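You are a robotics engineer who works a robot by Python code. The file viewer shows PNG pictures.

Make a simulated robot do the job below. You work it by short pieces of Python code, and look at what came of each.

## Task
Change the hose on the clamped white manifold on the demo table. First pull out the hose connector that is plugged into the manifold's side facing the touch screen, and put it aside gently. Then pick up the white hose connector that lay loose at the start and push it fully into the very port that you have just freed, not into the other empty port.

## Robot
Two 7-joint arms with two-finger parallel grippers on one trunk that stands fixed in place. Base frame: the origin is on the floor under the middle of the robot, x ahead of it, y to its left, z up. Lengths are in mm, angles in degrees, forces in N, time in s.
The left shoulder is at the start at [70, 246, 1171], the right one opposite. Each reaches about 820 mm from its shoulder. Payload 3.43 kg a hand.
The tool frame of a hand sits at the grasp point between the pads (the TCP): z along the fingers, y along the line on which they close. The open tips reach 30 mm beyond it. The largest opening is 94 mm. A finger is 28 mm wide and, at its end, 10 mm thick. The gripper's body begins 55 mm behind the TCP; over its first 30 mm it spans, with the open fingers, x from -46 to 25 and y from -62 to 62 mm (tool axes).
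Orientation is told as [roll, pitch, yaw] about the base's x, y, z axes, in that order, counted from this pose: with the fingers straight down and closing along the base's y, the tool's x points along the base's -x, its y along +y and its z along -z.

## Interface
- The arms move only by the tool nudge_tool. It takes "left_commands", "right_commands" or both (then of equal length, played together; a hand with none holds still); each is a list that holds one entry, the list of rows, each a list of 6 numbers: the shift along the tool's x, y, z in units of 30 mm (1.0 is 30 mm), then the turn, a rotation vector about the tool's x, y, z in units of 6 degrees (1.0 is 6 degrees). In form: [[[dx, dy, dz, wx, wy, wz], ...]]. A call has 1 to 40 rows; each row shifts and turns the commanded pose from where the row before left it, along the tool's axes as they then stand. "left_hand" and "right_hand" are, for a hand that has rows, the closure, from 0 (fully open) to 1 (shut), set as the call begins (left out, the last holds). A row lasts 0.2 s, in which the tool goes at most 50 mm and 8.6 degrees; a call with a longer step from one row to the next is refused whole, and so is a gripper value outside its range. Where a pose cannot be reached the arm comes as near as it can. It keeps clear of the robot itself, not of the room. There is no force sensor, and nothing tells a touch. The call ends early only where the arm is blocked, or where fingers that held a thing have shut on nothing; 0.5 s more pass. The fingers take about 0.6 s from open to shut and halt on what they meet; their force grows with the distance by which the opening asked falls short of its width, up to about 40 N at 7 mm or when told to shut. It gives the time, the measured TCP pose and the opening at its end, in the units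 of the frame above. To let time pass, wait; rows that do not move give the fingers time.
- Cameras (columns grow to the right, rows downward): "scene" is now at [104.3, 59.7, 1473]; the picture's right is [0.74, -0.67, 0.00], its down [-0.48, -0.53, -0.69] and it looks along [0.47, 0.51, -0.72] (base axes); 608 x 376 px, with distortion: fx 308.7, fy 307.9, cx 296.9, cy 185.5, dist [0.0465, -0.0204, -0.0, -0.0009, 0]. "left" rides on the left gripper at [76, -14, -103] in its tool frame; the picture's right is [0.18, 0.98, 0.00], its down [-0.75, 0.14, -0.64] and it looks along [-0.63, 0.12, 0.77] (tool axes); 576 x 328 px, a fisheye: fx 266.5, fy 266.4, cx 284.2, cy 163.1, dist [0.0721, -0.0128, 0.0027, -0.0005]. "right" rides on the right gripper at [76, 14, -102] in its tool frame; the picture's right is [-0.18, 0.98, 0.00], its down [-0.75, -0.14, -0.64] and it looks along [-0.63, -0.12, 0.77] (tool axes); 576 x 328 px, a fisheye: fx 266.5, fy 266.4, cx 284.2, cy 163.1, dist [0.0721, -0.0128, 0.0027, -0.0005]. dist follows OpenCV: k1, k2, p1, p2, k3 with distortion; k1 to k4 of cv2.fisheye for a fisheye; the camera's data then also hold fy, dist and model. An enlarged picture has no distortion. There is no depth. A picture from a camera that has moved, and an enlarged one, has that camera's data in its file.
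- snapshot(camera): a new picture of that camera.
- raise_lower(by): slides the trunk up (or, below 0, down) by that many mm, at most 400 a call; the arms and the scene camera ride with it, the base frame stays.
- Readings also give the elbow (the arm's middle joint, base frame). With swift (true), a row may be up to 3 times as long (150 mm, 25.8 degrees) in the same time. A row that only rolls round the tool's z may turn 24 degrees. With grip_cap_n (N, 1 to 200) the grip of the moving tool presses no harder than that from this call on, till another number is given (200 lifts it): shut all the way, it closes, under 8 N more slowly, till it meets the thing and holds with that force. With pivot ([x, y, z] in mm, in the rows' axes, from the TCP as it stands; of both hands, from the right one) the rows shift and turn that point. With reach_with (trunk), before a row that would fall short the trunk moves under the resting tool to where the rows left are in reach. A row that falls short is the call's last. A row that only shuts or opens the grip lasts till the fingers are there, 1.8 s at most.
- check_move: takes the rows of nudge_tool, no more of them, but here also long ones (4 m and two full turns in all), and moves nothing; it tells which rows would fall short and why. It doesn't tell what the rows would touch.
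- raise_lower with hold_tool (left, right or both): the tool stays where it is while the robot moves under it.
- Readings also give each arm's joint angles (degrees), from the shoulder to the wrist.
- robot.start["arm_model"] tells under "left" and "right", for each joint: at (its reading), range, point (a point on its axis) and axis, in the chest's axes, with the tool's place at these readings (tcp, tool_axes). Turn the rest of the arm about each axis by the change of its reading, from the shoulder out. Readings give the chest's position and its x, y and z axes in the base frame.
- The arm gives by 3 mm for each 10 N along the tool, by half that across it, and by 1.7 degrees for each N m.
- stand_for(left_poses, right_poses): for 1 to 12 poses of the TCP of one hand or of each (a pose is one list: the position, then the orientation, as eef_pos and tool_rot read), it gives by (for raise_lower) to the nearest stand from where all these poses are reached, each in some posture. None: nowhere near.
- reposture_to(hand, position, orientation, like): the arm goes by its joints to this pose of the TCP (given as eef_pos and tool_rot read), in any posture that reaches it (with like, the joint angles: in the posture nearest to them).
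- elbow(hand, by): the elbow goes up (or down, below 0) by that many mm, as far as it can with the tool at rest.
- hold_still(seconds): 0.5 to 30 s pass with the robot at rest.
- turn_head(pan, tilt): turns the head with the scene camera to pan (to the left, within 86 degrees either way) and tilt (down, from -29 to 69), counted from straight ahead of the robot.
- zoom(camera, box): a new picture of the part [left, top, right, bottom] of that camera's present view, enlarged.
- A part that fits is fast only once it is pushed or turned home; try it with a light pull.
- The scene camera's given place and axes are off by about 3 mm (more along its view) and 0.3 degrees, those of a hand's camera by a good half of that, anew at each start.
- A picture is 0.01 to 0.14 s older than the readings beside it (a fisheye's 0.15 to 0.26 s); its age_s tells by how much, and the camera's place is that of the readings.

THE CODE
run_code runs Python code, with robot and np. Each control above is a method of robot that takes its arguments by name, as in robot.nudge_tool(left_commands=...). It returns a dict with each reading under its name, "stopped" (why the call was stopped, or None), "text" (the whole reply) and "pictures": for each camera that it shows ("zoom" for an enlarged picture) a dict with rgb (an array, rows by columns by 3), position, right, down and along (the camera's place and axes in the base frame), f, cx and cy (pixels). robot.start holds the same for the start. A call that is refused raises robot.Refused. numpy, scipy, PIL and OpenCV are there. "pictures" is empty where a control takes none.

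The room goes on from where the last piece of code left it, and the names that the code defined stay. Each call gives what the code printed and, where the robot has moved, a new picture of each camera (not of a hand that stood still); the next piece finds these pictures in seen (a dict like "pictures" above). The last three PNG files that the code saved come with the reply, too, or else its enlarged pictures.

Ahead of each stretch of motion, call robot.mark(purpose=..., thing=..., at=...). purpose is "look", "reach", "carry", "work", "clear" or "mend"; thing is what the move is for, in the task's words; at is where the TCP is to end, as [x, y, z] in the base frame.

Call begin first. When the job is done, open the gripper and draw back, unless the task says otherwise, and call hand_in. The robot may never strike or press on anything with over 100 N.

Request:
begin()

```text
The code runs in /workdir/runs/start0.
time: 0.0
left_eef_pos: [399.9, 427.9, 1273.4]
left_tool_rot: [0.1, 0.0, 0.0]
left_opening: 94.0
left_joint angles: [169.6, -10.6, -41.7, 92.0, 48.2, -105.5, -8.1]
left_elbow: [145.2, 212.5, 1449.4]
right_eef_pos: [417.2, 75.5, 1305.4]
right_tool_rot: [0.1, 0.1, 0.1]
right_opening: 94.2
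right_joint angles: [145.7, -4.9, 69.8, 58.5, 103.5, 127.6, -166.1]
right_elbow: [240.7, -192.9, 1401.4]
trunk travel left (down, up): [-751.0, 89.0]
chest position: [0.8, -0.4, 1171.2]
chest axes: [[1.0, 0.0004, -0.0001], [-0.0004, 1.0, -0.0001], [0.0001, 0.0001, 1.0]]
head pan, tilt: [47.7, 46.1]
at 0 s; pictures: scene, right, left
```

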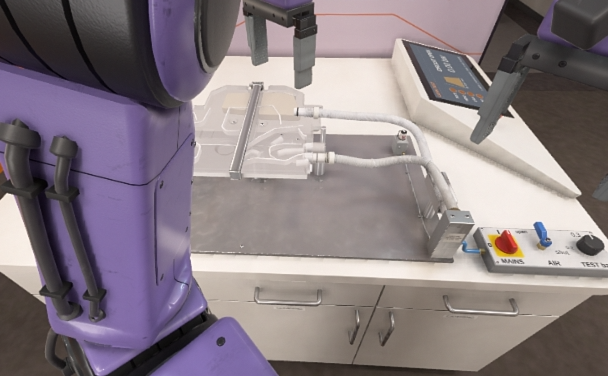

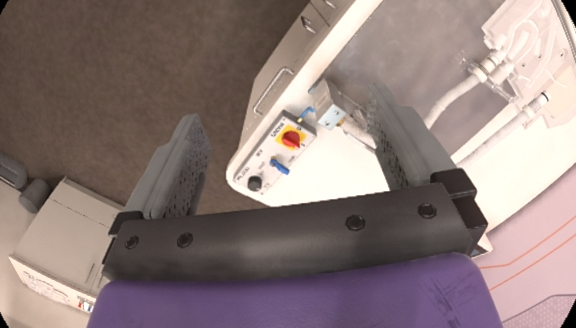

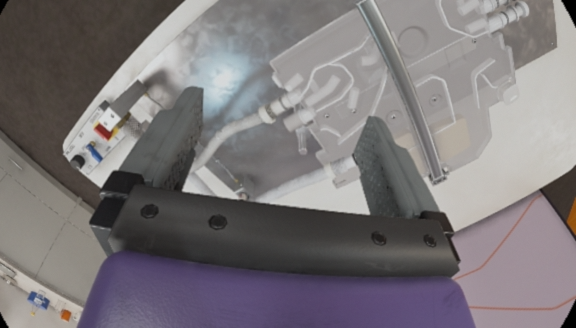

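```python
print(robot.start.keys())
print(robot.start['arm_model'])
for k,v in robot.start['pictures'].items():
    print(k,{a:b for a,b in v.items() if a!='rgb'})
z1=robot.zoom(camera='scene',box=[250,80,400,190])
z2=robot.zoom(camera='left',box=[230,60,390,210])
z3=robot.zoom(camera='scene',box=[360,90,520,270])
print(z1['text'])
print({a:(b if a!='rgb' else b.shape) for a,b in z1['pictures']['zoom'].items()})
```

```text
dict_keys(['stopped', 'text', 'time', 'left_eef_pos', 'left_tool_rot', 'left_opening', 'left_joint angles', 'left_elbow', 'right_eef_pos', 'right_tool_rot', 'right_opening', 'right_joint angles', 'right_elbow', 'trunk travel left (down, up)', 'chest position', 'chest axes', 'head pan, tilt', 'pictures', 'arm_model'])
{'left': {'at': [169.6, -10.59, -41.73, 92.01, 48.16, -105.52, -8.06], 'range': [[-66.0, 170.0], [-23.0, 147.0], [-147.0, 147.0], [2.0, 144.0], [-164.0, 164.0], [-164.0, 164.0], [-172.0, 172.0]], 'point': [[69.9, 176.9, 0.1], [69.9, 246.1, 0.1], [85.3, 230.2, 84.1], [143.6, 212.3, 279.6], [229.9, 278.2, 303.1], [400.4, 428.4, 292.2], [400.4, 428.4, 237.2]], 'axis': [[0.0, -1.0, -0.0001], [-0.9836, 0.0, 0.1804], [-0.1773, 0.1839, -0.9668], [-0.6299, 0.7336, 0.2551], [-0.7495, -0.6603, 0.0481], [0.1204, -0.8578, 0.4997], [-0.0013, -0.0007, 1.0]], 'slides': [False, False, False, False, False, False, False], 'tcp': [400.6, 428.5, 102.2], 'tool_axes': [[-1.0, 0.0005, -0.0013], [0.0005, 1.0, 0.0007], [0.0013, 0.0007, -1.0]]}, 'right': {'at': [145.7, -4.9, 69.77, 58.49, 103.5, 127.59, -166.13], 'range': [[-66.0, 170.0], [-23.0, 147.0], [-147.0, 147.0], [2.0, 144.0], [-164.0, 164.0], [-164.0, 164.0], [-172.0, 172.0]], 'point': [[69.9, -177.2, 0.1], [69.9, -246.4, 0.0], [118.6, -239.0, 71.5], [239.5, -194.0, 230.7], [303.3, -116.3, 277.8], [416.7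, 75.1, 325.1], [416.7, 75.2, 270.1]], 'axis': [[0.0, -1.0, -0.0001], [0.8262, 0.0001, -0.5634], [0.5613, 0.0852, 0.8232], [-0.7919, 0.3444, 0.5043], [0.4984, 0.8416, 0.2079], [-0.2079, 0.8409, -0.4997], [0.0003, 0.0006, -1.0]], 'slides': [False, False, False, False, False, False, False], 'tcp': [416.7, 75.3, 135.1], 'tool_axes': [[-1.0, -0.0007, -0.0003], [-0.0007, 1.0, 0.0006], [0.0003, 0.0006, -1.0]]}}
scene {'position': array([ 104.3,   59.7, 1473. ]), 'right': array([ 0.7401, -0.6725,  0.    ]), 'down': array([-0.4843, -0.533 , -0.6938]), 'along': array([ 0.4666,  0.5135, -0.7202]), 'f': 308.7, 'cx': 296.9, 'cy': 185.5, 'fy': 307.9, 'dist': array([ 0.0465, -0.0204, -0.    , -0.0009,  0.    ]), 'model': 'radial', 'age_s': 0.021}
right {'position': array([ 341.7,   91. , 1408.1]), 'right': array([ 0.1836,  0.983 , -0.0013]), 'down': array([ 0.7534, -0.1399,  0.6425]), 'along': array([ 0.6314, -0.1189, -0.7663]), 'f': 266.5, 'cx': 284.2, 'cy': 163.1, 'fy': 266.4, 'dist': array([ 0.0721, -0.0128,  0.0027, -0.0005]), 'model': 'fisheye', 'age_s': 0.224}
left {'position': array([ 324.6,  414. , 1375.7]), 'right': array([-1.830e-01,  9.831e-01,  4.000e-04]), 'down': array([0.7526, 0.1398, 0.6435]), 'along': array([ 0.6326,  0.1181, -0.7655]), 'f': 266.5, 'cx': 284.2, 'cy': 163.1, 'fy': 266.4, 'dist': array([ 0.0721, -0.0128,  0.0027, -0.0005]), 'model': 'fisheye', 'age_s': 0.2}
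3.44 times; it has an f, cx and cy of its own
{'position': array([ 104.3,   59.7, 1473. ]), 'right': array([ 0.7401, -0.6725,  0.    ]), 'down': array([-0.4843, -0.533 , -0.6938]), 'along': array([ 0.4666,  0.5135, -0.7202]), 'f': 1062.3, 'cx': 207.8, 'cy': 361.9, 'age_s': 0.021, 'rgb': (378, 608, 3)}
at 0 s; pictures: 002_zoom.png, 003_zoom.png, 004_zoom.png
```

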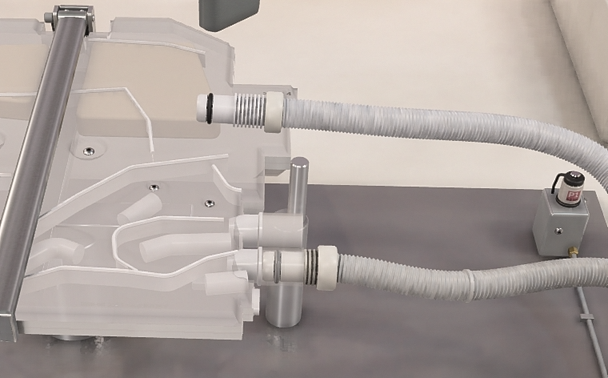

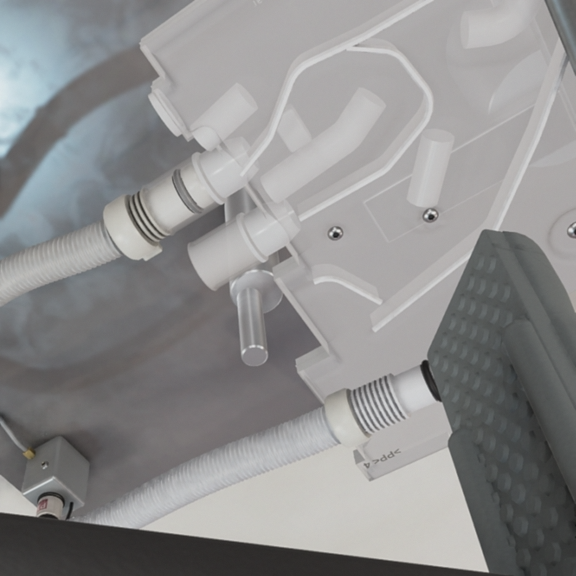

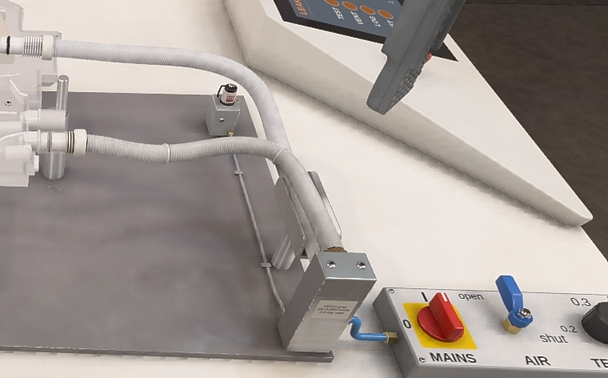

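```python
import cv2
from PIL import Image
from scipy.spatial.transform import Rotation as Rot
def ray(p,u,v):
    f=p['f'];fy=p.get('fy',f)
    if 'dist' in p and p.get('dist') is not None:
        K=np.array([[f,0,p['cx']],[0,fy,p['cy']],[0,0,1.]])
        pt=np.array([[[u,v]]],float)
        if p['model']=='fisheye': x,y=cv2.fisheye.undistortPoints(pt,K,np.array(p['dist'],float))[0,0]
        else: x,y=cv2.undistortPoints(pt,K,np.array(p['dist'],float))[0,0]
    else: x,y=(u-p['cx'])/f,(v-p['cy'])/fy
    d=np.array(p['right'])*x+np.array(p['down'])*y+np.array(p['along'])
    return np.array(p['position'],float),d/np.linalg.norm(d)
def proj(p,X):
    X=np.atleast_2d(np.array(X,float))-np.array(p['position'])
    c=np.stack([X@np.array(p['right']),X@np.array(p['down']),X@np.array(p['along'])],1)
    f=p['f'];fy=p.get('fy',f)
    K=np.array([[f,0,p['cx']],[0,fy,p['cy']],[0,0,1.]])
    if 'dist' in p and p.get('dist') is not None:
        if p['model']=='fisheye': r=cv2.fisheye.projectPoints(c[None],np.zeros(3),np.zeros(3),K,np.array(p['dist'],float))[0][0]
        else: r=cv2.projectPoints(c,np.zeros(3),np.zeros(3),K,np.array(p['dist'],float))[0][:,0]
    else: r=np.stack([f*c[:,0]/c[:,2]+p['cx'],fy*c[:,1]/c[:,2]+p['cy']],1)
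    return r
def tri(*obs):
    A=np.zeros((3,3));b=np.zeros(3);rs=[]
    for p,u,v in obs:
        o,d=ray(p,u,v);M=np.eye(3)-np.outer(d,d);A+=M;b+=M@o;rs.append((o,M))
    X=np.linalg.solve(A,b)
    return np.round(X,1),[round(float(np.linalg.norm(M@(X-o))),1) for o,M in rs]
def onz(p,u,v,z):
    o,d=ray(p,u,v);return np.round(o+d*(z-o[2])/d[2],1)
def zoom(cam,box): return robot.zoom(camera=cam,box=box)['pictures']['zoom']
def save(p,name,s=1):
    im=Image.fromarray(np.asarray(p['rgb'] if isinstance(p,dict) else p).astype(np.uint8))
    if s!=1: im=im.resize((int(im.width*s),int(im.height*s)),Image.LANCZOS)
    im.save(name)
S1=zoom('scene',[275,128,375,190])
S2=zoom('scene',[275,80,375,142])
L1=zoom('left',[245,75,335,140])
L2=zoom('left',[290,135,380,200])
R1=zoom('right',[455,30,565,130])
save(S1,'a.png');save(L1,'b.png');save(R1,'c.png')
```

```text
at 0 s; pictures: a.png, b.png, c.png
```

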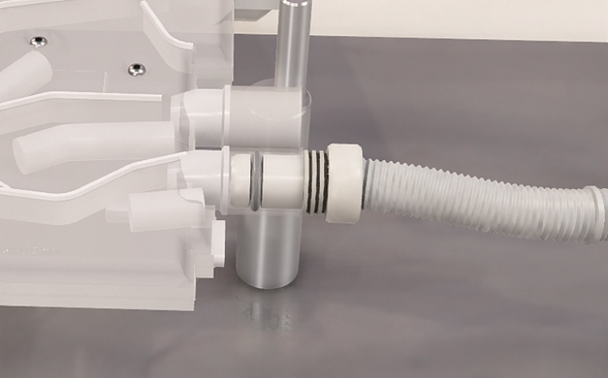

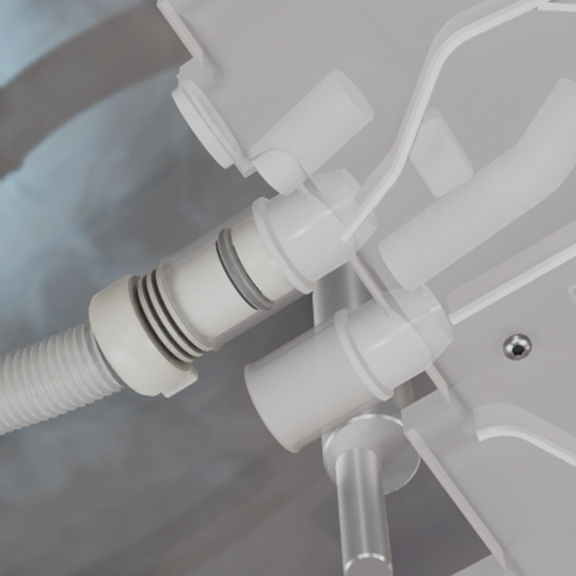

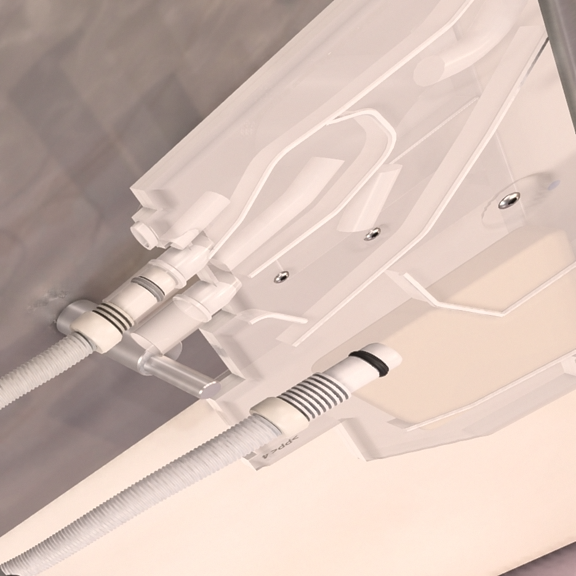

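```python
save(S2,'d.png');save(L2,'e.png');
R2=zoom('right',[300,20,576,200]);save(R2,'f.png')
```

```text
at 0 s; pictures: d.png, e.png, f.png
```

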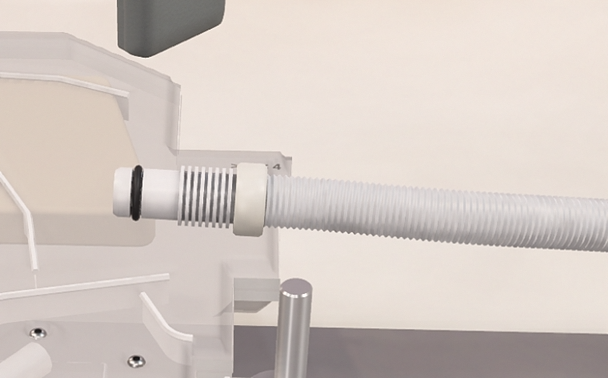

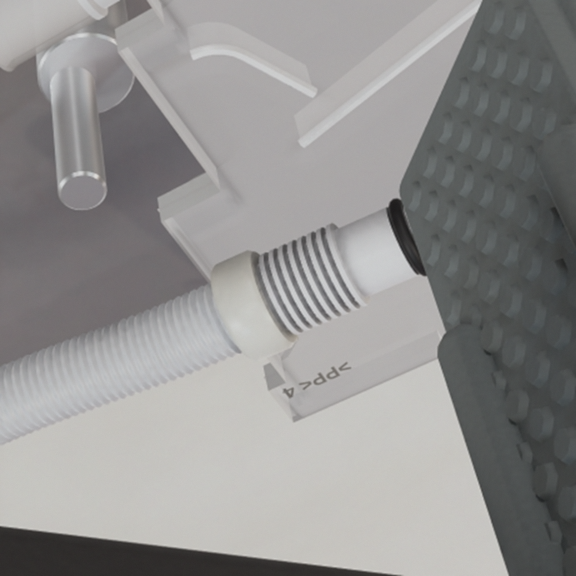

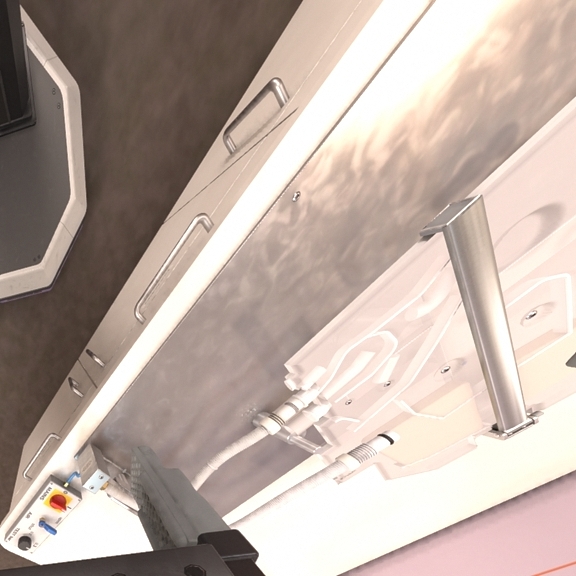

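```python
print('screw1',tri((S1,136,69),(L1,517,347),(R1,281,277)))
print('posttop',tri((S2,295,287),(L2,82,190),(R1,209,390)))
print('old oring',tri((S1,257,180),(L1,246,268),(R1,149,288)))
print('old collar',tri((S1,345,183),(L1,137,337),(R1,97,332)))
print('new oring',tri((S2,137,193),(L2,410,235),(R1,370,364)))
print('new collar',tri((S2,251,199),(L2,250,304),(R1,280,418)))
print('new tip',tri((S2,114,192),(R1,389,355)))
print('port2 mouth',tri((S1,308,117),(L1,270,410),(R1,143,345)))
print('port1 mouth',tri((S1,305,181),(L1,187,306)))
print('port1 flange',tri((S1,225,180),(L1,283,245)))
print('port2 flange',tri((S1,228,117),(L1,364,355)))
```

```text
screw1 (array([524.5, 522.6, 995.2]), [2.7, 1.9, 2.4])
posttop (array([ 590.8,  496.9, 1013.3]), [2.4, 1.9, 2.1])
old oring (array([521.4, 449.3, 983.6]), [3.5, 1.8, 3.1])
old collar (array([546.1, 424.4, 984.2]), [3.7, 1.9, 3.3])
new oring (array([ 587.2,  590.7, 1016.8]), [3.5, 1.8, 2.6])
new collar (array([ 621.2,  554.2, 1016.2]), [3.4, 1.6, 2.5])
new tip (array([ 579.4,  596.1, 1018. ]), [3.2, 3.2])
port2 mouth (array([564. , 463.4, 982.8]), [3.6, 1.6, 3.0])
port1 mouth (array([540.7, 437.2, 976.4]), [0.2, 0.2])
port1 flange (array([518. , 459.5, 976.1]), [0.6, 0.6])
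port2 flange (array([547.1, 488. , 975.3]), [0.3, 0.3])
at 0 s; pictures: none, as the robot has not moved
```

```python
S0=robot.start['pictures']['scene'];L0=robot.start['pictures']['left'];R0=robot.start['pictures']['right']
S3=zoom('scene',[180,60,500,280])
L3=zoom('left',[60,20,330,220])
L4=zoom('left',[260,0,560,200])
save(S3,'a.png',1.6);save(L3,'b.png',1.5);save(L4,'c.png',1.5)
```

```text
at 0 s; pictures: a.png, b.png, c.png
```

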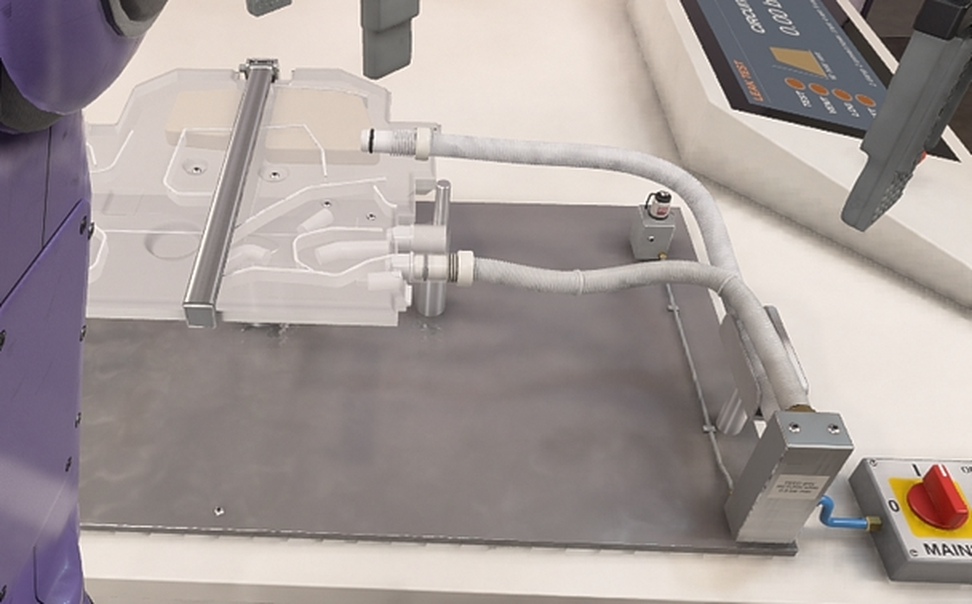

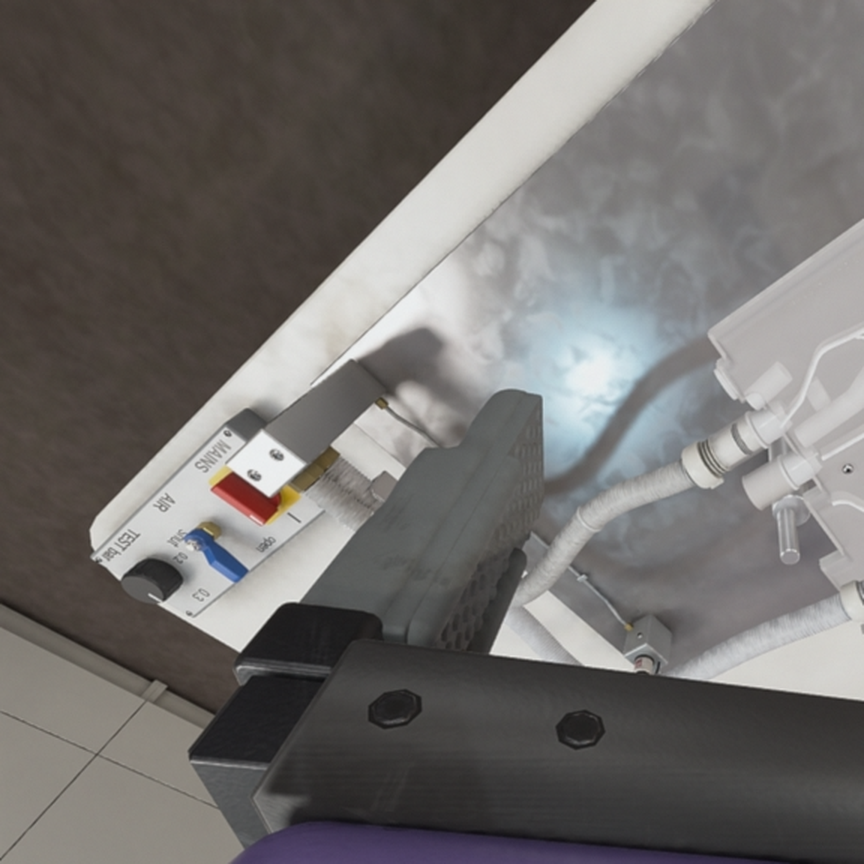

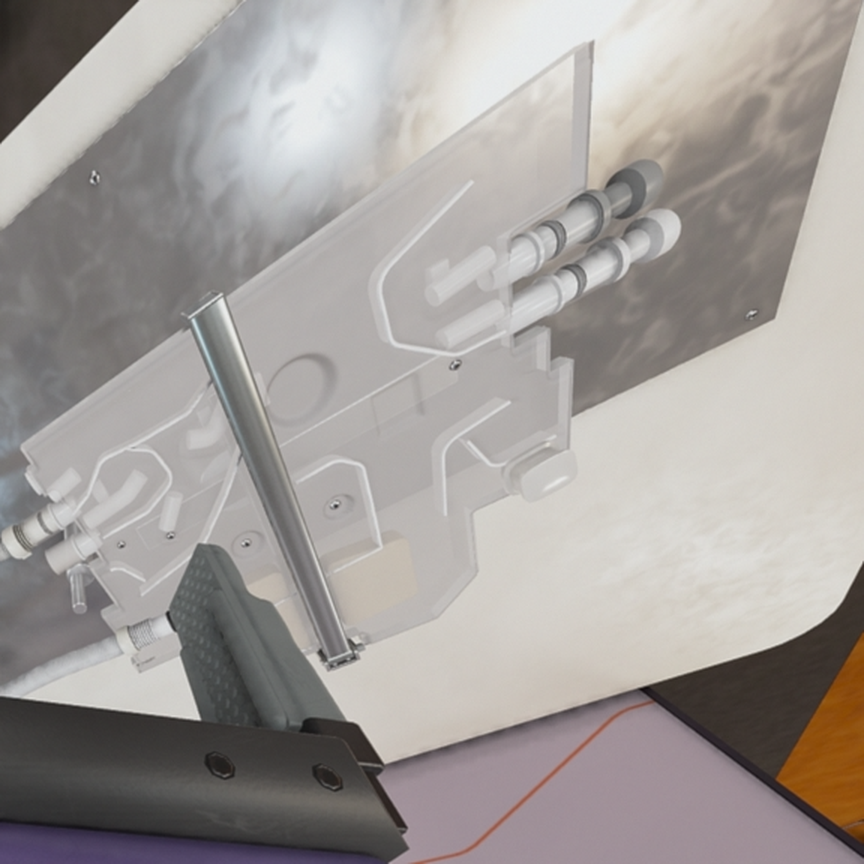

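```python
S4=zoom('scene',[410,190,530,270])
L5=zoom('left',[70,70,170,170])
R3=zoom('right',[265,65,385,165])
save(S4,'a.png');save(L5,'b.png');save(R3,'c.png')
```

```text
at 0 s; pictures: a.png, b.png, c.png
```

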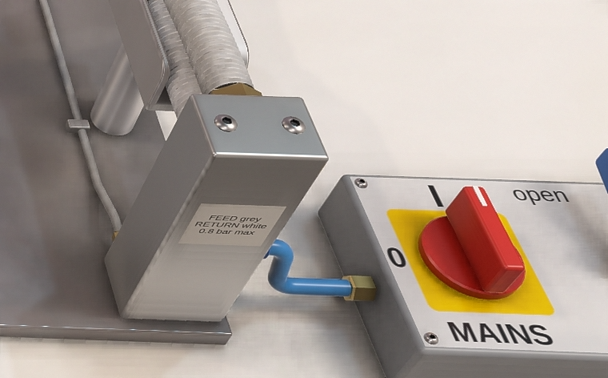

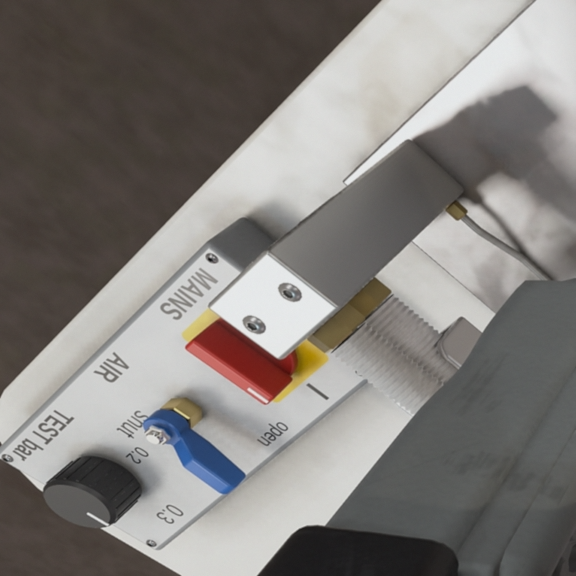

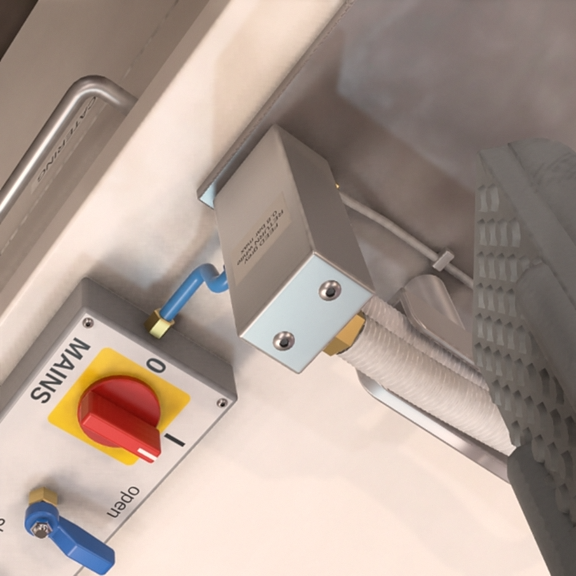

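```python
feat={}
feat['b1']=tri((S4,225,122),(L5,289,292),(R3,330,291))
feat['b2']=tri((S4,293,124),(L5,254,324),(R3,284,341))
feat['box']=tri((S4,431,338),(L5,212,258),(R3,88,322))
feat['plate']=tri((S3,219/1.6,511/1.6),(L4,95/1.5,178/1.5),(R2,297,196))
feat['m1']=tri((S1,136,69),(L1,517,347),(R1,281,277))
feat['m2']=tri((S1,38,41),(L4,170/1.5,535/1.5),(R1,373,234))
feat['m3']=tri((S3,275/1.6,175/1.6),(L4,246/1.5,543/1.5),(R1,509,201))
feat['m4']=tri((S3,196/1.6,169/1.6),(L4,335/1.5,504/1.5),(R2,531,316))
for k,v in feat.items(): print(k,v)
def zoom_at(cam,base,X,half=48):
    u,v=proj(base,X)[0];H,W=base['rgb'].shape[:2]
    hh=half if cam!='scene' else half*376/608
    box=[int(max(0,u-half)),int(max(0,v-hh)),int(min(W,u+half)),int(min(H,v+hh))]
    return zoom(cam,box)
def crop(p,X,r=20,s=5):
    u,v=proj(p,X)[0];u0,v0=int(round(u))-r,int(round(v))-r
    M=np.array([[s,0,-u0*s],[0,s,-v0*s]],float)
    return cv2.warpAffine(np.ascontiguousarray(p['rgb']).astype(np.uint8),M,(2*r*s,2*r*s),flags=cv2.INTER_CUBIC),(u0,v0,s)
FZ={};rows=[]
for cam,base in (('scene',S0),('left',L0),('right',R0)):
    row=[]
    for k,v in feat.items():
        p=zoom_at(cam,base,v[0]);c,o=crop(p,v[0],20,4);FZ[cam,k]=(p,o);row.append(c)
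    rows.append(np.hstack(row))
save(np.vstack(rows),'a.png')
```

```text
b1 (array([590.9, 139.6, 986.5]), [2.3, 0.8, 2.4])
b2 (array([610.8, 119.8, 986.3]), [2.3, 0.7, 2.4])
box (array([649. ,  30.6, 881.1]), [2.6, 0.9, 2.8])
plate (array([277.7, 445.4, 855. ]), [3.8, 1.7, 3.9])
m1 (array([524.5, 522.6, 995.2]), [2.7, 1.9, 2.4])
m2 (array([506.2, 563.5, 996.3]), [2.8, 1.7, 2.3])
m3 (array([502.9, 638.2, 991.9]), [3.2, 2.0, 2.6])
m4 (array([453.3, 700.2, 989.9]), [2.6, 1.3, 2.2])
Traceback (most recent call last):
  File "code7", line 25, in <module>
    p=zoom_at(cam,base,v[0]);c,o=crop(p,v[0],20,4);FZ[cam,k]=(p,o);row.append(c)
  File "code7", line 16, in zoom_at
    return zoom(cam,box)
  File "code2", line 33, in zoom
    def zoom(cam,box): return robot.zoom(camera=cam,box=box)['pictures']['zoom']
                              ~~~~~~~~~~^^^^^^^^^^^^^^^^^^^^
Refused: -3 is not a number from 0 to 328
at 0 s; pictures: 025_zoom.png, 026_zoom.png, 027_zoom.png
```

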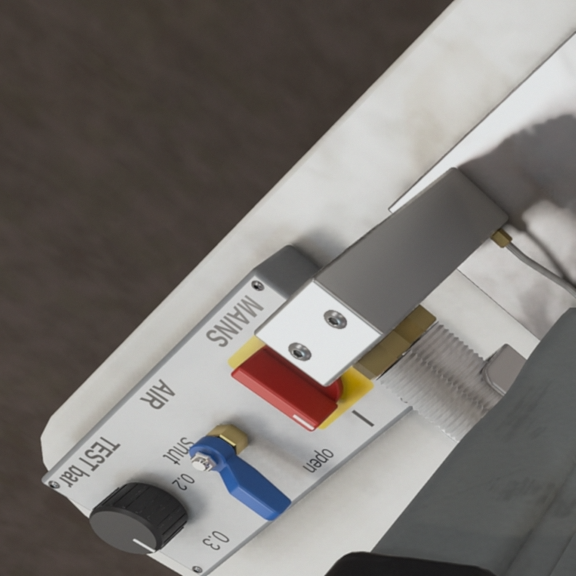

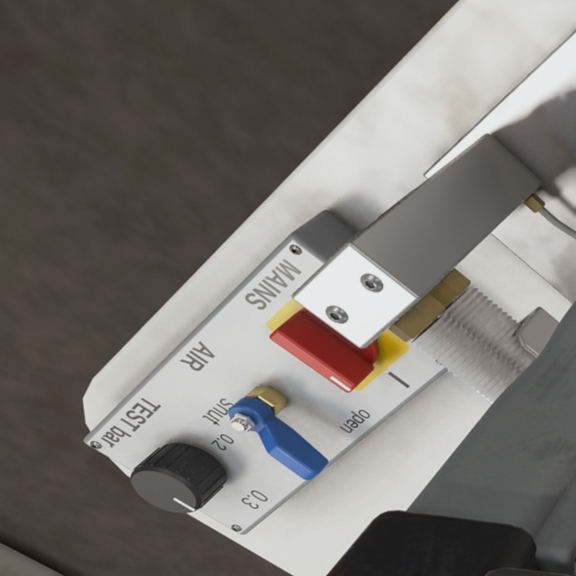

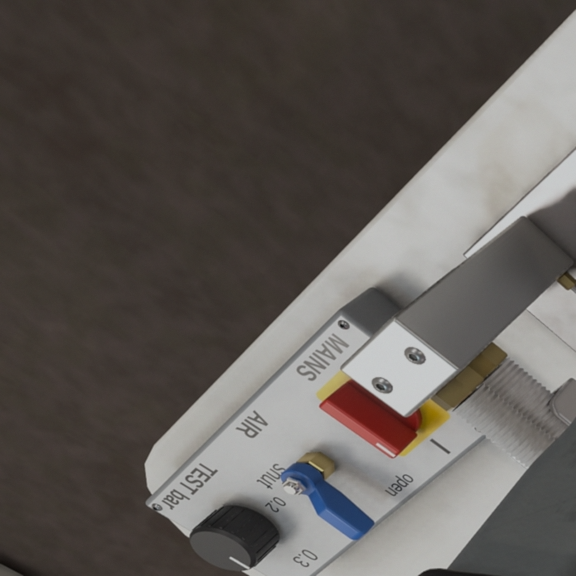

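```python
from scipy.optimize import least_squares
OBS={'b1':[('s',S4,225,122),('l',L5,289,292),('r',R3,330,291)],
'b2':[('s',S4,293,124),('l',L5,254,324),('r',R3,284,341)],
'box':[('s',S4,431,338),('l',L5,212,258),('r',R3,88,322)],
'plate':[('s',S3,219/1.6,511/1.6),('l',L4,95/1.5,178/1.5),('r',R2,297,196)],
'm1':[('s',S1,136,69),('l',L1,517,347),('r',R1,281,277)],
'm2':[('s',S1,38,41),('l',L4,170/1.5,535/1.5),('r',R1,373,234)],
'm3':[('s',S3,275/1.6,175/1.6),('l',L4,246/1.5,543/1.5),('r',R1,509,201)],
'm4':[('s',S3,196/1.6,169/1.6),('l',L4,335/1.5,504/1.5),('r',R2,531,316)],
'post':[('s',S2,295,287),('l',L2,82,190),('r',R1,209,390)]}
def corr(p,c):
    q=dict(p);R=Rot.from_rotvec(np.radians(c[3:])).as_matrix()
    q['position']=np.array(p['position'])+c[:3]
    for k in('right','down','along'): q[k]=R@np.array(p[k])
    return q
names=list(OBS)
def res(x):
    C={'s':x[:6],'l':x[6:12],'r':x[12:18]};r=[]
    for k,s in(('s',1),('l',.6),('r',.6)):
        r+=list(C[k][:3]/(2.5*s))+list(C[k][3:]/(0.25*s))
    for i,n in enumerate(names):
        X=x[18+3*i:21+3*i]
        for c,p,u,v in OBS[n]: r+=list((proj(corr(p,C[c]),X)[0]-[u,v])/0.7)
    return np.array(r)
x0=np.r_[np.zeros(18),np.concatenate([tri(*[o[1:] for o in OBS[n]])[0] for n in names])]
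sol=least_squares(res,x0);x=sol.x
CS,CL,CR=x[:6],x[6:12],x[12:18]
np.set_printoptions(precision=2,suppress=True,linewidth=160)
print(CS,CL,CR,np.std(sol.fun[18:]))
for i,n in enumerate(names):print(n,x[18+3*i:21+3*i])
s=lambda p:corr(p,CS);l=lambda p:corr(p,CL);r_=lambda p:corr(p,CR)
print('old oring',tri((s(S1),257,180),(l(L1),246,268),(r_(R1),149,288)))
print('old collar',tri((s(S1),345,183),(l(L1),140,336),(r_(R1),97,332)))
print('new oring',tri((s(S2),137,193),(l(L2),412,235),(r_(R1),370,364)))
print('new collar',tri((s(S2),251,199),(l(L2),252,304),(r_(R1),280,418)))
print('new tip',tri((s(S2),114,192),(r_(R1),389,355)))
print('port2 mouth',tri((s(S1),306,117),(l(L1),270,410),(r_(R1),143,345)))
print('port1 mouth',tri((s(S1),304,181),(l(L1),190,305)))
print('port1 flange',tri((s(S1),225,180),(l(L1),285,245)))
print('port2 flange',tri((s(S1),228,117),(l(L1),364,355)))
print('hose ring',tri((s(S3),581/1.6,282/1.6),(l(L3),586/1.5,520/1.5)))
print('plate edge',[onz(s(S3),a/1.6,b/1.6,853) for a,b in((85,523),(797,543),(680,207),(450,201))])
print('manifold edge',[onz(l(L4),a/1.5,b/1.5,990) for a,b in((25,455),(592,42))])
```

```text
[ 0.7   2.04  0.33  0.25  0.08 -0.13] [-0.54  0.22  0.26 -0.06  0.1   0.07] [ 0.29 -0.95 -0.38 -0.03 -0.14 -0.03] 0.33361315083618504
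b1 [590.36 140.25 987.52]
b2 [610.31 120.48 987.29]
box [648.08  31.62 882.57]
plate [277.79 445.22 858.25]
m1 [524.74 522.97 995.99]
m2 [506.44 563.91 997.06]
m3 [502.95 638.39 993.12]
m4 [453.68 700.57 990.56]
post [ 591.37  497.55 1013.61]
old oring (array([521.4, 449.7, 984.4]), [1.1, 0.4, 0.8])
old collar (array([546.6, 425.5, 984. ]), [1.2, 0.3, 1.0])
new oring (array([ 588.3,  592.4, 1016.3]), [0.9, 0.4, 0.8])
new collar (array([ 622.6,  555.9, 1015.5]), [0.9, 0.5, 0.9])
new tip (array([ 584.5,  602.8, 1014.3]), [1.3, 1.3])
port2 mouth (array([564. , 464.1, 983.3]), [1.4, 0.8, 0.7])
port1 mouth (array([536.5, 437.4, 982.1]), [0.5, 0.5])
port1 flange (array([514.3, 459. , 982.2]), [0.0, 0.0])
port2 flange (array([542.4, 486.5, 982.4]), [0.3, 0.3])
hose ring (array([611.5, 347.7, 979.1]), [0.2, 0.2])
plate edge [array([189. , 514.4, 853. ]), array([613.1,  99.5, 853. ]), array([935.3, 424.1, 853. ]), array([741.4, 619.2, 853. ])]
manifold edge [array([461. , 421.7, 990. ]), array([191.2, 683. , 990. ])]
at 0 s; pictures: none, as the robot has not moved
```

```python
YAW=-44.3
U=np.array([np.cos(np.radians(YAW)),np.sin(np.radians(YAW)),0]);V=np.array([-U[1],U[0],0]);Z=np.array([0,0,1.])
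O=np.array([536.5,437.4,0])
def W(u,v,z): return O+u*U+v*V+z*Z
def T(X): X=np.array(X,float)-O;return np.round([X@U,X@V,X[2]],1)
R00=np.diag([-1.,1,-1])
def RM(rpy): return Rot.from_euler('xyz',rpy,degrees=True).as_matrix()@R00
def RPY(R): return Rot.from_matrix(R@R00.T).as_euler('xyz',degrees=True)
last=robot.start
def cur(): return np.array(last['left_eef_pos'],float),RM(last['left_tool_rot'])
from scipy.spatial.transform import Slerp
from scipy.ndimage import gaussian_filter1d
def plan(wps,n,start=None,blend=0):
    p,R=start or cur()
    P=[p]+[np.array(w[0],float) for w in wps];Rs=[R]+[w[1] for w in wps]
    d=[0]
    for i in range(1,len(P)):
        a=np.degrees(Rot.from_matrix(Rs[i-1].T@Rs[i]).magnitude())
        d.append(d[-1]+max(np.linalg.norm(P[i]-P[i-1]),2*a,1e-3))
    ss=np.linspace(0,d[-1],1001)
    PP=np.stack([np.interp(ss,d,np.array(P)[:,k]) for k in range(3)],1)
    RV=(Rot.from_matrix(R).inv()*Slerp(d,Rot.from_matrix(Rs))(np.clip(ss,0,d[-1]))).as_rotvec()
    A=np.c_[PP,RV]
    if blend:
        E=np.r_[2*A[0]-A[:0:-1],A,2*A[-1]-A[-2::-1]]
        A=gaussian_filter1d(E,blend/d[-1]*1000,axis=0)[1000:2001]
    rows=[];pp,RR=p,R
    for i in range(1,n+1):
        t=i/n;j=int(round((1-np.cos(np.pi*t))/2*1000))
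        q=A[j,:3];Q=R@Rot.from_rotvec(A[j,3:]).as_matrix()
        rows.append([float(a) for a in np.r_[RR.T@(q-pp)/30,np.degrees(Rot.from_matrix(RR.T@Q).as_rotvec())/6]])
        pp,RR=q,Q
    return rows
def show(r):
    print('t',r['time'],'stopped',r['stopped'],'pos',r['left_eef_pos'],'uvz',T(r['left_eef_pos']),'rot',r['left_tool_rot'],'open',r['left_opening'],'q',r['left_joint angles'],'elbow',r['left_elbow'],'chest',r['chest position'])
def run(rows,**k):
    global last
    last=robot.nudge_tool(left_commands=[rows],**k);show(last);return last
RG=RM([0,0,YAW])
wps=[(W(19,0,1061),RG),(W(19,0,1001),RG),(W(65,0,1001),RG),(W(60,-105,990),RM([0,0,YAW+30])),(W(60,-105,890),RM([0,0,YAW+30])),(W(60,-105,1060),RG),(W(-21,145,1090),RG),(W(-21,145,1034),RG)]
rows=[];st=cur()
for w in wps:
    rows+=plan([w],3,st);st=w
print(robot.check_move(left_commands=[rows])['text'])
print(robot.stand_for(left_poses=[list(map(float,np.r_[w[0],RPY(w[1])])) for w in wps])['text'])
for n,X in dict(oc=[546.6,425.5,984],nc=[622.6,555.9,1015.5],no=[588.3,592.4,1016.3],p2=[564,464.1,983.3],post=[591.4,497.5,1013.6]).items():print(n,T(X))
```

```text
left hand would fall short: row 21, 22, 23, 24 (row 21: the arm is stretched; short by 21.0 mm and 0.0 degrees; no clear posture reaches the last pose from here; it does with the tool turned by [21.0, -21.0, 0.0] degrees about the base axes; with reach_with the robot looks for a place from which the rows are in reach)
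by: None
oc [ 15.5  -1.5 984. ]
nc [ -21.1  144.9 1015.5]
no [ -71.2  147.1 1016.3]
p2 [  1.   38.3 983.3]
post [  -2.7   81.4 1013.6]
at 0 s; pictures: scene
```

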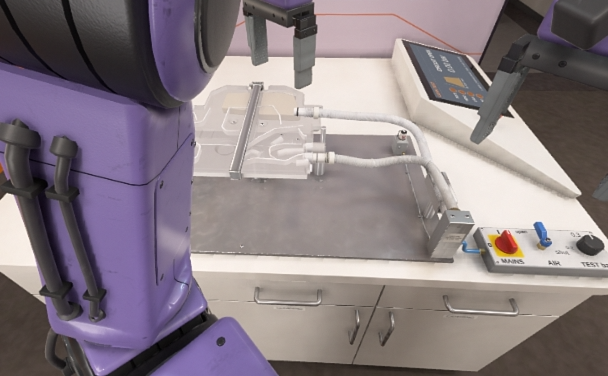

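```python
tgt=W(19,-0.5,1052)
robot.mark(purpose='reach',thing='plugged hose connector',at=[float(a) for a in W(19,-0.5,1001)])
r=run(plan([(W(19,-0.5,1110),RG),(tgt,RG)],12,blend=25),left_hand=0.42)
print(r['text']);print(r['pictures'].keys())
```

```text
t 2.9 stopped None pos [551.1, 423.4, 1051.3] uvz [  20.2    0.2 1051.3] rot [-0.1, -0.2, -44.2] open 55.1 q [139.1, 3.2, -26.4, 79.8, 37.3, -73.5, -54.1] elbow [277.4, 276.8, 1372.5] chest [-0.8, -0.6, 1169.6]
time: 2.9
left_eef_pos: [551.1, 423.4, 1051.3]
left_tool_rot: [-0.1, -0.2, -44.2]
left_opening: 55.1
left_joint angles: [139.1, 3.2, -26.4, 79.8, 37.3, -73.5, -54.1]
left_elbow: [277.4, 276.8, 1372.5]
right_eef_pos: [417.3, 75.8, 1305.4]
right_tool_rot: [0.1, 0.1, 0.1]
right_opening: 94.2
right_joint angles: [145.7, -5.1, 69.7, 58.2, 103.5, 127.8, -166.4]
right_elbow: [242.0, -193.6, 1401.0]
left joints allow a turn about the tool's z of: [170.0, -240.0]
trunk travel left (down, up): [-751.0, 89.0]
chest position: [-0.8, -0.6, 1169.6]
chest axes: [[1.0, 0.0, -0.0001], [0.0, 1.0, -0.0003], [0.0001, 0.0003, 1.0]]
head pan, tilt: [47.7, 46.1]
dict_keys([])
at 3 s; pictures: scene, left
```

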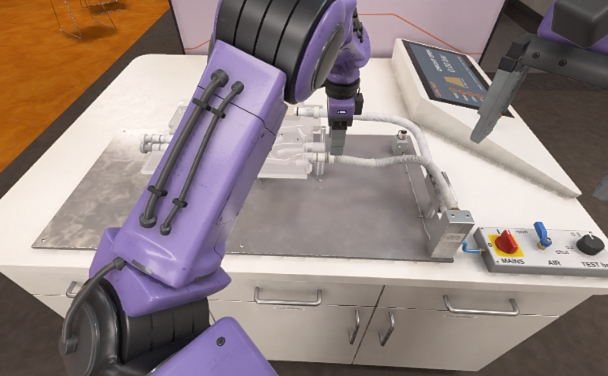

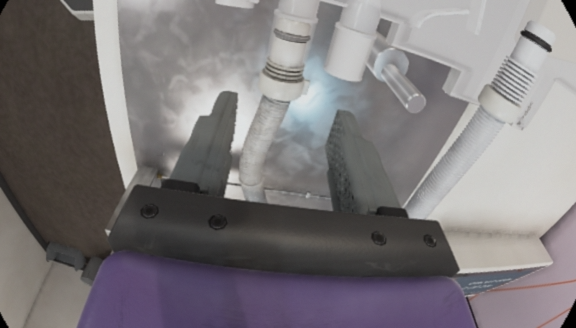

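```python
A0=seen['left'];SA0=seen['scene'];poseA=cur()
A1=zoom('left',[245,0,385,125])
A2=zoom('left',[440,5,570,135])
SA1=zoom('scene',[275,118,375,180])
save(A1,'a.png',1.5);save(A2,'b.png',1.5);save(SA1,'c.png',1.5)
print({a:b for a,b in A1.items() if a!='rgb'})
```

```text
{'position': array([ 486.3,  466.2, 1153.3]), 'right': array([ 0.55,  0.83, -0.  ]), 'down': array([ 0.64, -0.42,  0.65]), 'along': array([ 0.54, -0.36, -0.76]), 'f': 953.0, 'cx': 156.6, 'cy': 695.9, 'age_s': 0.196}
at 3 s; pictures: a.png, b.png, c.png
```

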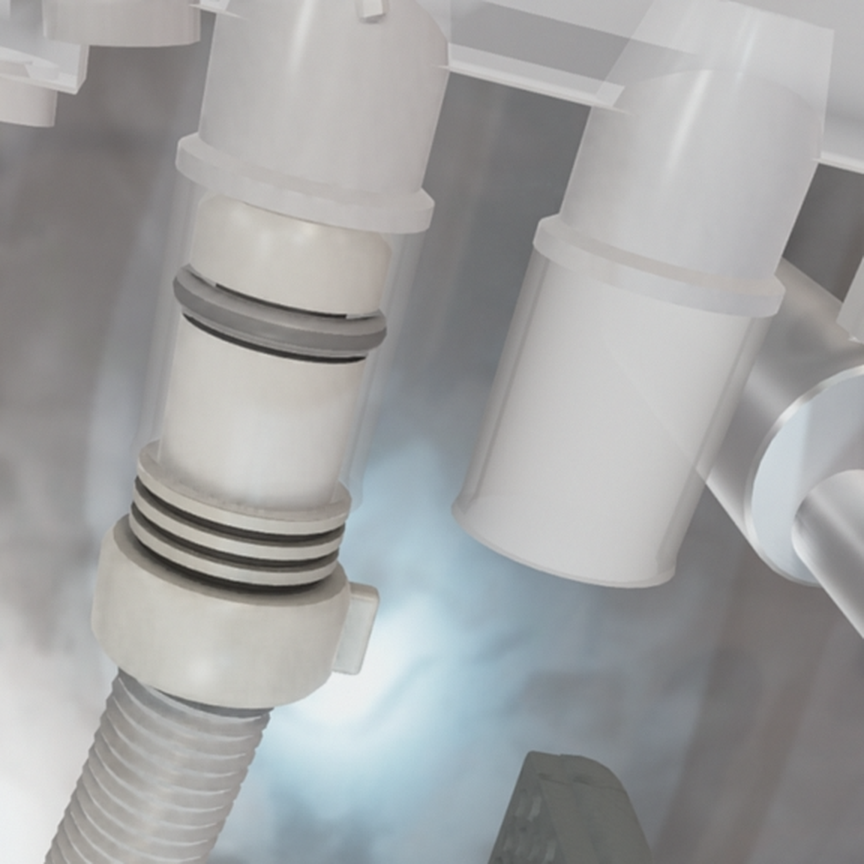

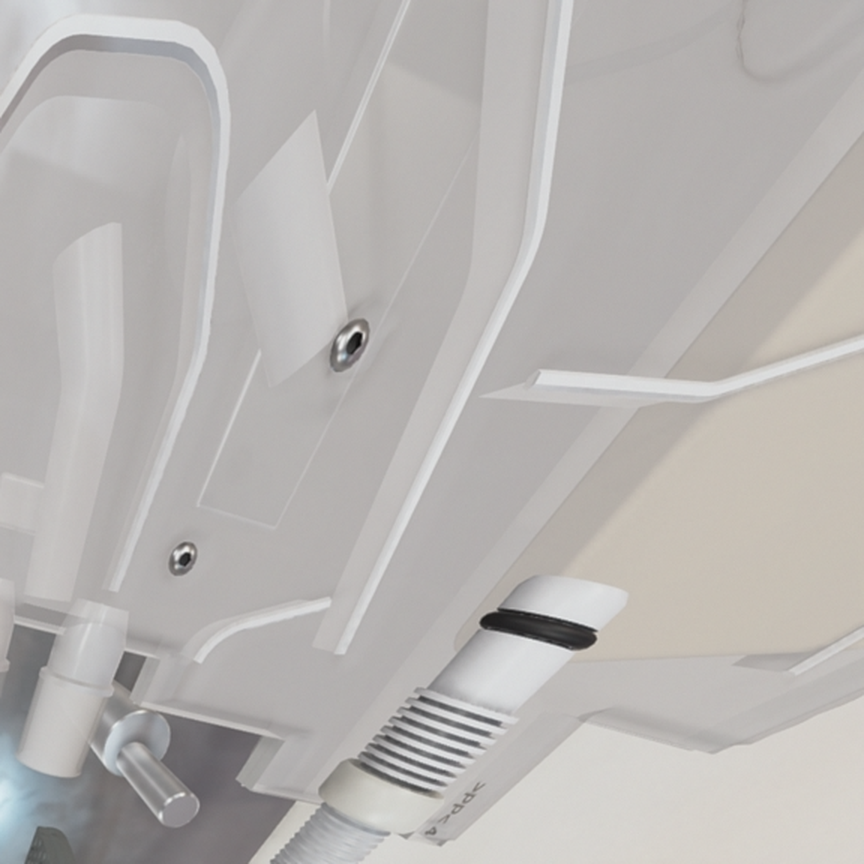

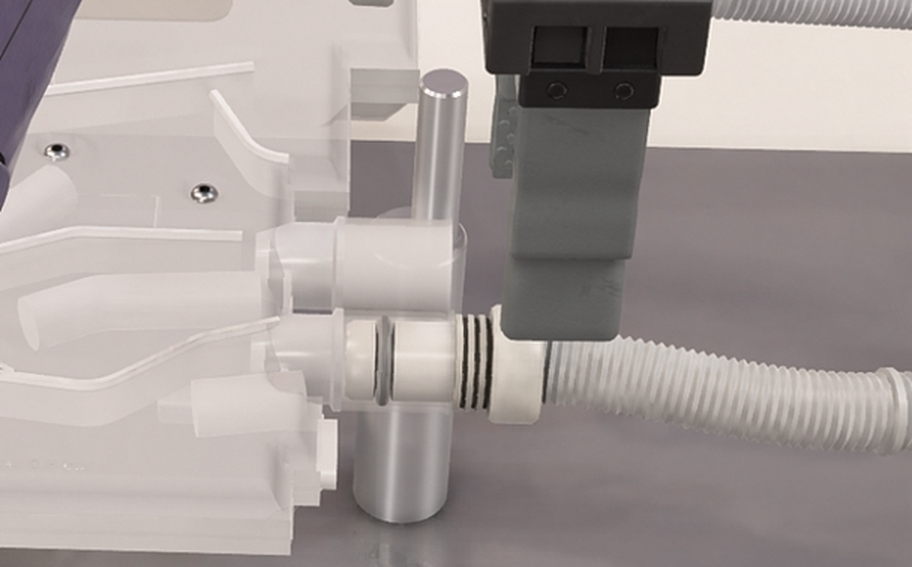

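```python
def tt(*o):
    X,e=tri(*o);return T(X),e
print('m1',tt((A2,182/1.5,558/1.5),(l(L1),517,347),(s(S1),136,69)),T(x[18+12:18+15]),T(onz(A2,182/1.5,558/1.5,996)))
print('m2',T(x[18+15:18+18]),T(onz(A2,350/1.5,345/1.5,997)))
print('post',T(x[18+24:18+27]),T(onz(A2,180/1.5,809/1.5,1013.6)))
for n,(a,b),(c,d),(e,f) in (('oring',(280,311),(257,180),(246,268)),('flange',(305,183),(225,180),(285,245)),('collar',(221,602),(345,183),(140,336)),('p2mouth',(564,543),(306,117),(270,410)),('p2fl',(659,265),(228,117),(364,355))):
    print(n,tt((A1,a/1.5,b/1.5),(s(S1),c,d)),tt((A1,a/1.5,b/1.5),(l(L1),e,f)),T(onz(A1,a/1.5,b/1.5,983)))
def top(p,z,u0,u1,v0,v1,k=8,grid=10):
    uu,vv=np.meshgrid(u0+np.arange(int((u1-u0)*k))/k,v1-np.arange(int((v1-v0)*k))/k)
    X=O+uu.reshape(-1,1)*U+vv.reshape(-1,1)*V+z*Z
    m=proj(p,X).reshape(uu.shape+(2,)).astype(np.float32)
    im=cv2.remap(np.ascontiguousarray(p['rgb']).astype(np.uint8),m[...,0],m[...,1],cv2.INTER_CUBIC)
    ov=im.copy()
    for u in range(int(np.ceil(u0/grid))*grid,int(u1),grid):
        cv2.line(ov,(int((u-u0)*k),0),(int((u-u0)*k),im.shape[0]),(255,0,0),1)
    for v in range(int(np.ceil(v0/grid))*grid,int(v1),grid):
        cv2.line(ov,(0,int((v1-v)*k)),(im.shape[1],int((v1-v)*k)),(255,0,0),1)
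    im=cv2.addWeighted(im,.65,ov,.35,0)
    for u in range(int(np.ceil(u0/grid))*grid,int(u1),grid): cv2.putText(im,str(u),(int((u-u0)*k)+2,12),0,.4,(0,0,255),1)
    for v in range(int(np.ceil(v0/grid))*grid,int(v1),grid): cv2.putText(im,str(v),(2,int((v1-v)*k)-2),0,.4,(0,0,255),1)
    return im
save(top(A1,983,-50,50,-25,60),'a.png')
save(np.vstack([top(A2,1015.5,-100,20,120,170),top(l(L2),1015.5,-100,20,120,170),top(s(S2),1015.5,-100,20,120,170)]),'b.png')
save(np.hstack([top(A2,996,-70,10,80,190,6),top(l(L2),996,-70,10,80,190,6),top(s(S2),996,-70,10,80,190,6)]),'c.png')
```

```text
m1 (array([-67.9,  50.7, 997.8]), [1.5, 1.4, 0.2]) [-68.2  53.  996. ] [-67.  50. 996.]
m2 [-109.9   69.6  997.1] [-107.8   67.2  997. ]
post [  -2.7   81.4 1013.6] [  -2.9   78.5 1013.6]
oring (array([-18.3,  -2.7, 984.8]), [0.1, 0.1]) (array([-19.6,  -2.7, 987.1]), [0.8, 0.8]) [-17.9  -2.5 983. ]
flange (array([-30.7,  -2.6, 984.5]), [0.3, 0.3]) (array([-31.7,  -2.6, 987.7]), [0.8, 0.8]) [-30.2  -2.5 983. ]
collar (array([ 15.9,  -2.8, 983.9]), [0.6, 0.6]) (array([ 13.4,  -3.3, 988.7]), [0.1, 0.1]) [ 15.7  -2.9 983. ]
p2mouth (array([  1.1,  36. , 985.3]), [1.1, 1.1]) (array([ -2.9,  33.3, 992.9]), [0.3, 0.3]) [  0.7  36.3 983. ]
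p2fl (array([-30. ,  35.6, 985.5]), [0.2, 0.2]) (array([-31.8,  34.5, 990.5]), [0.9, 0.9]) [-29.8  36.3 983. ]
at 3 s; pictures: a.png, b.png, c.png
```

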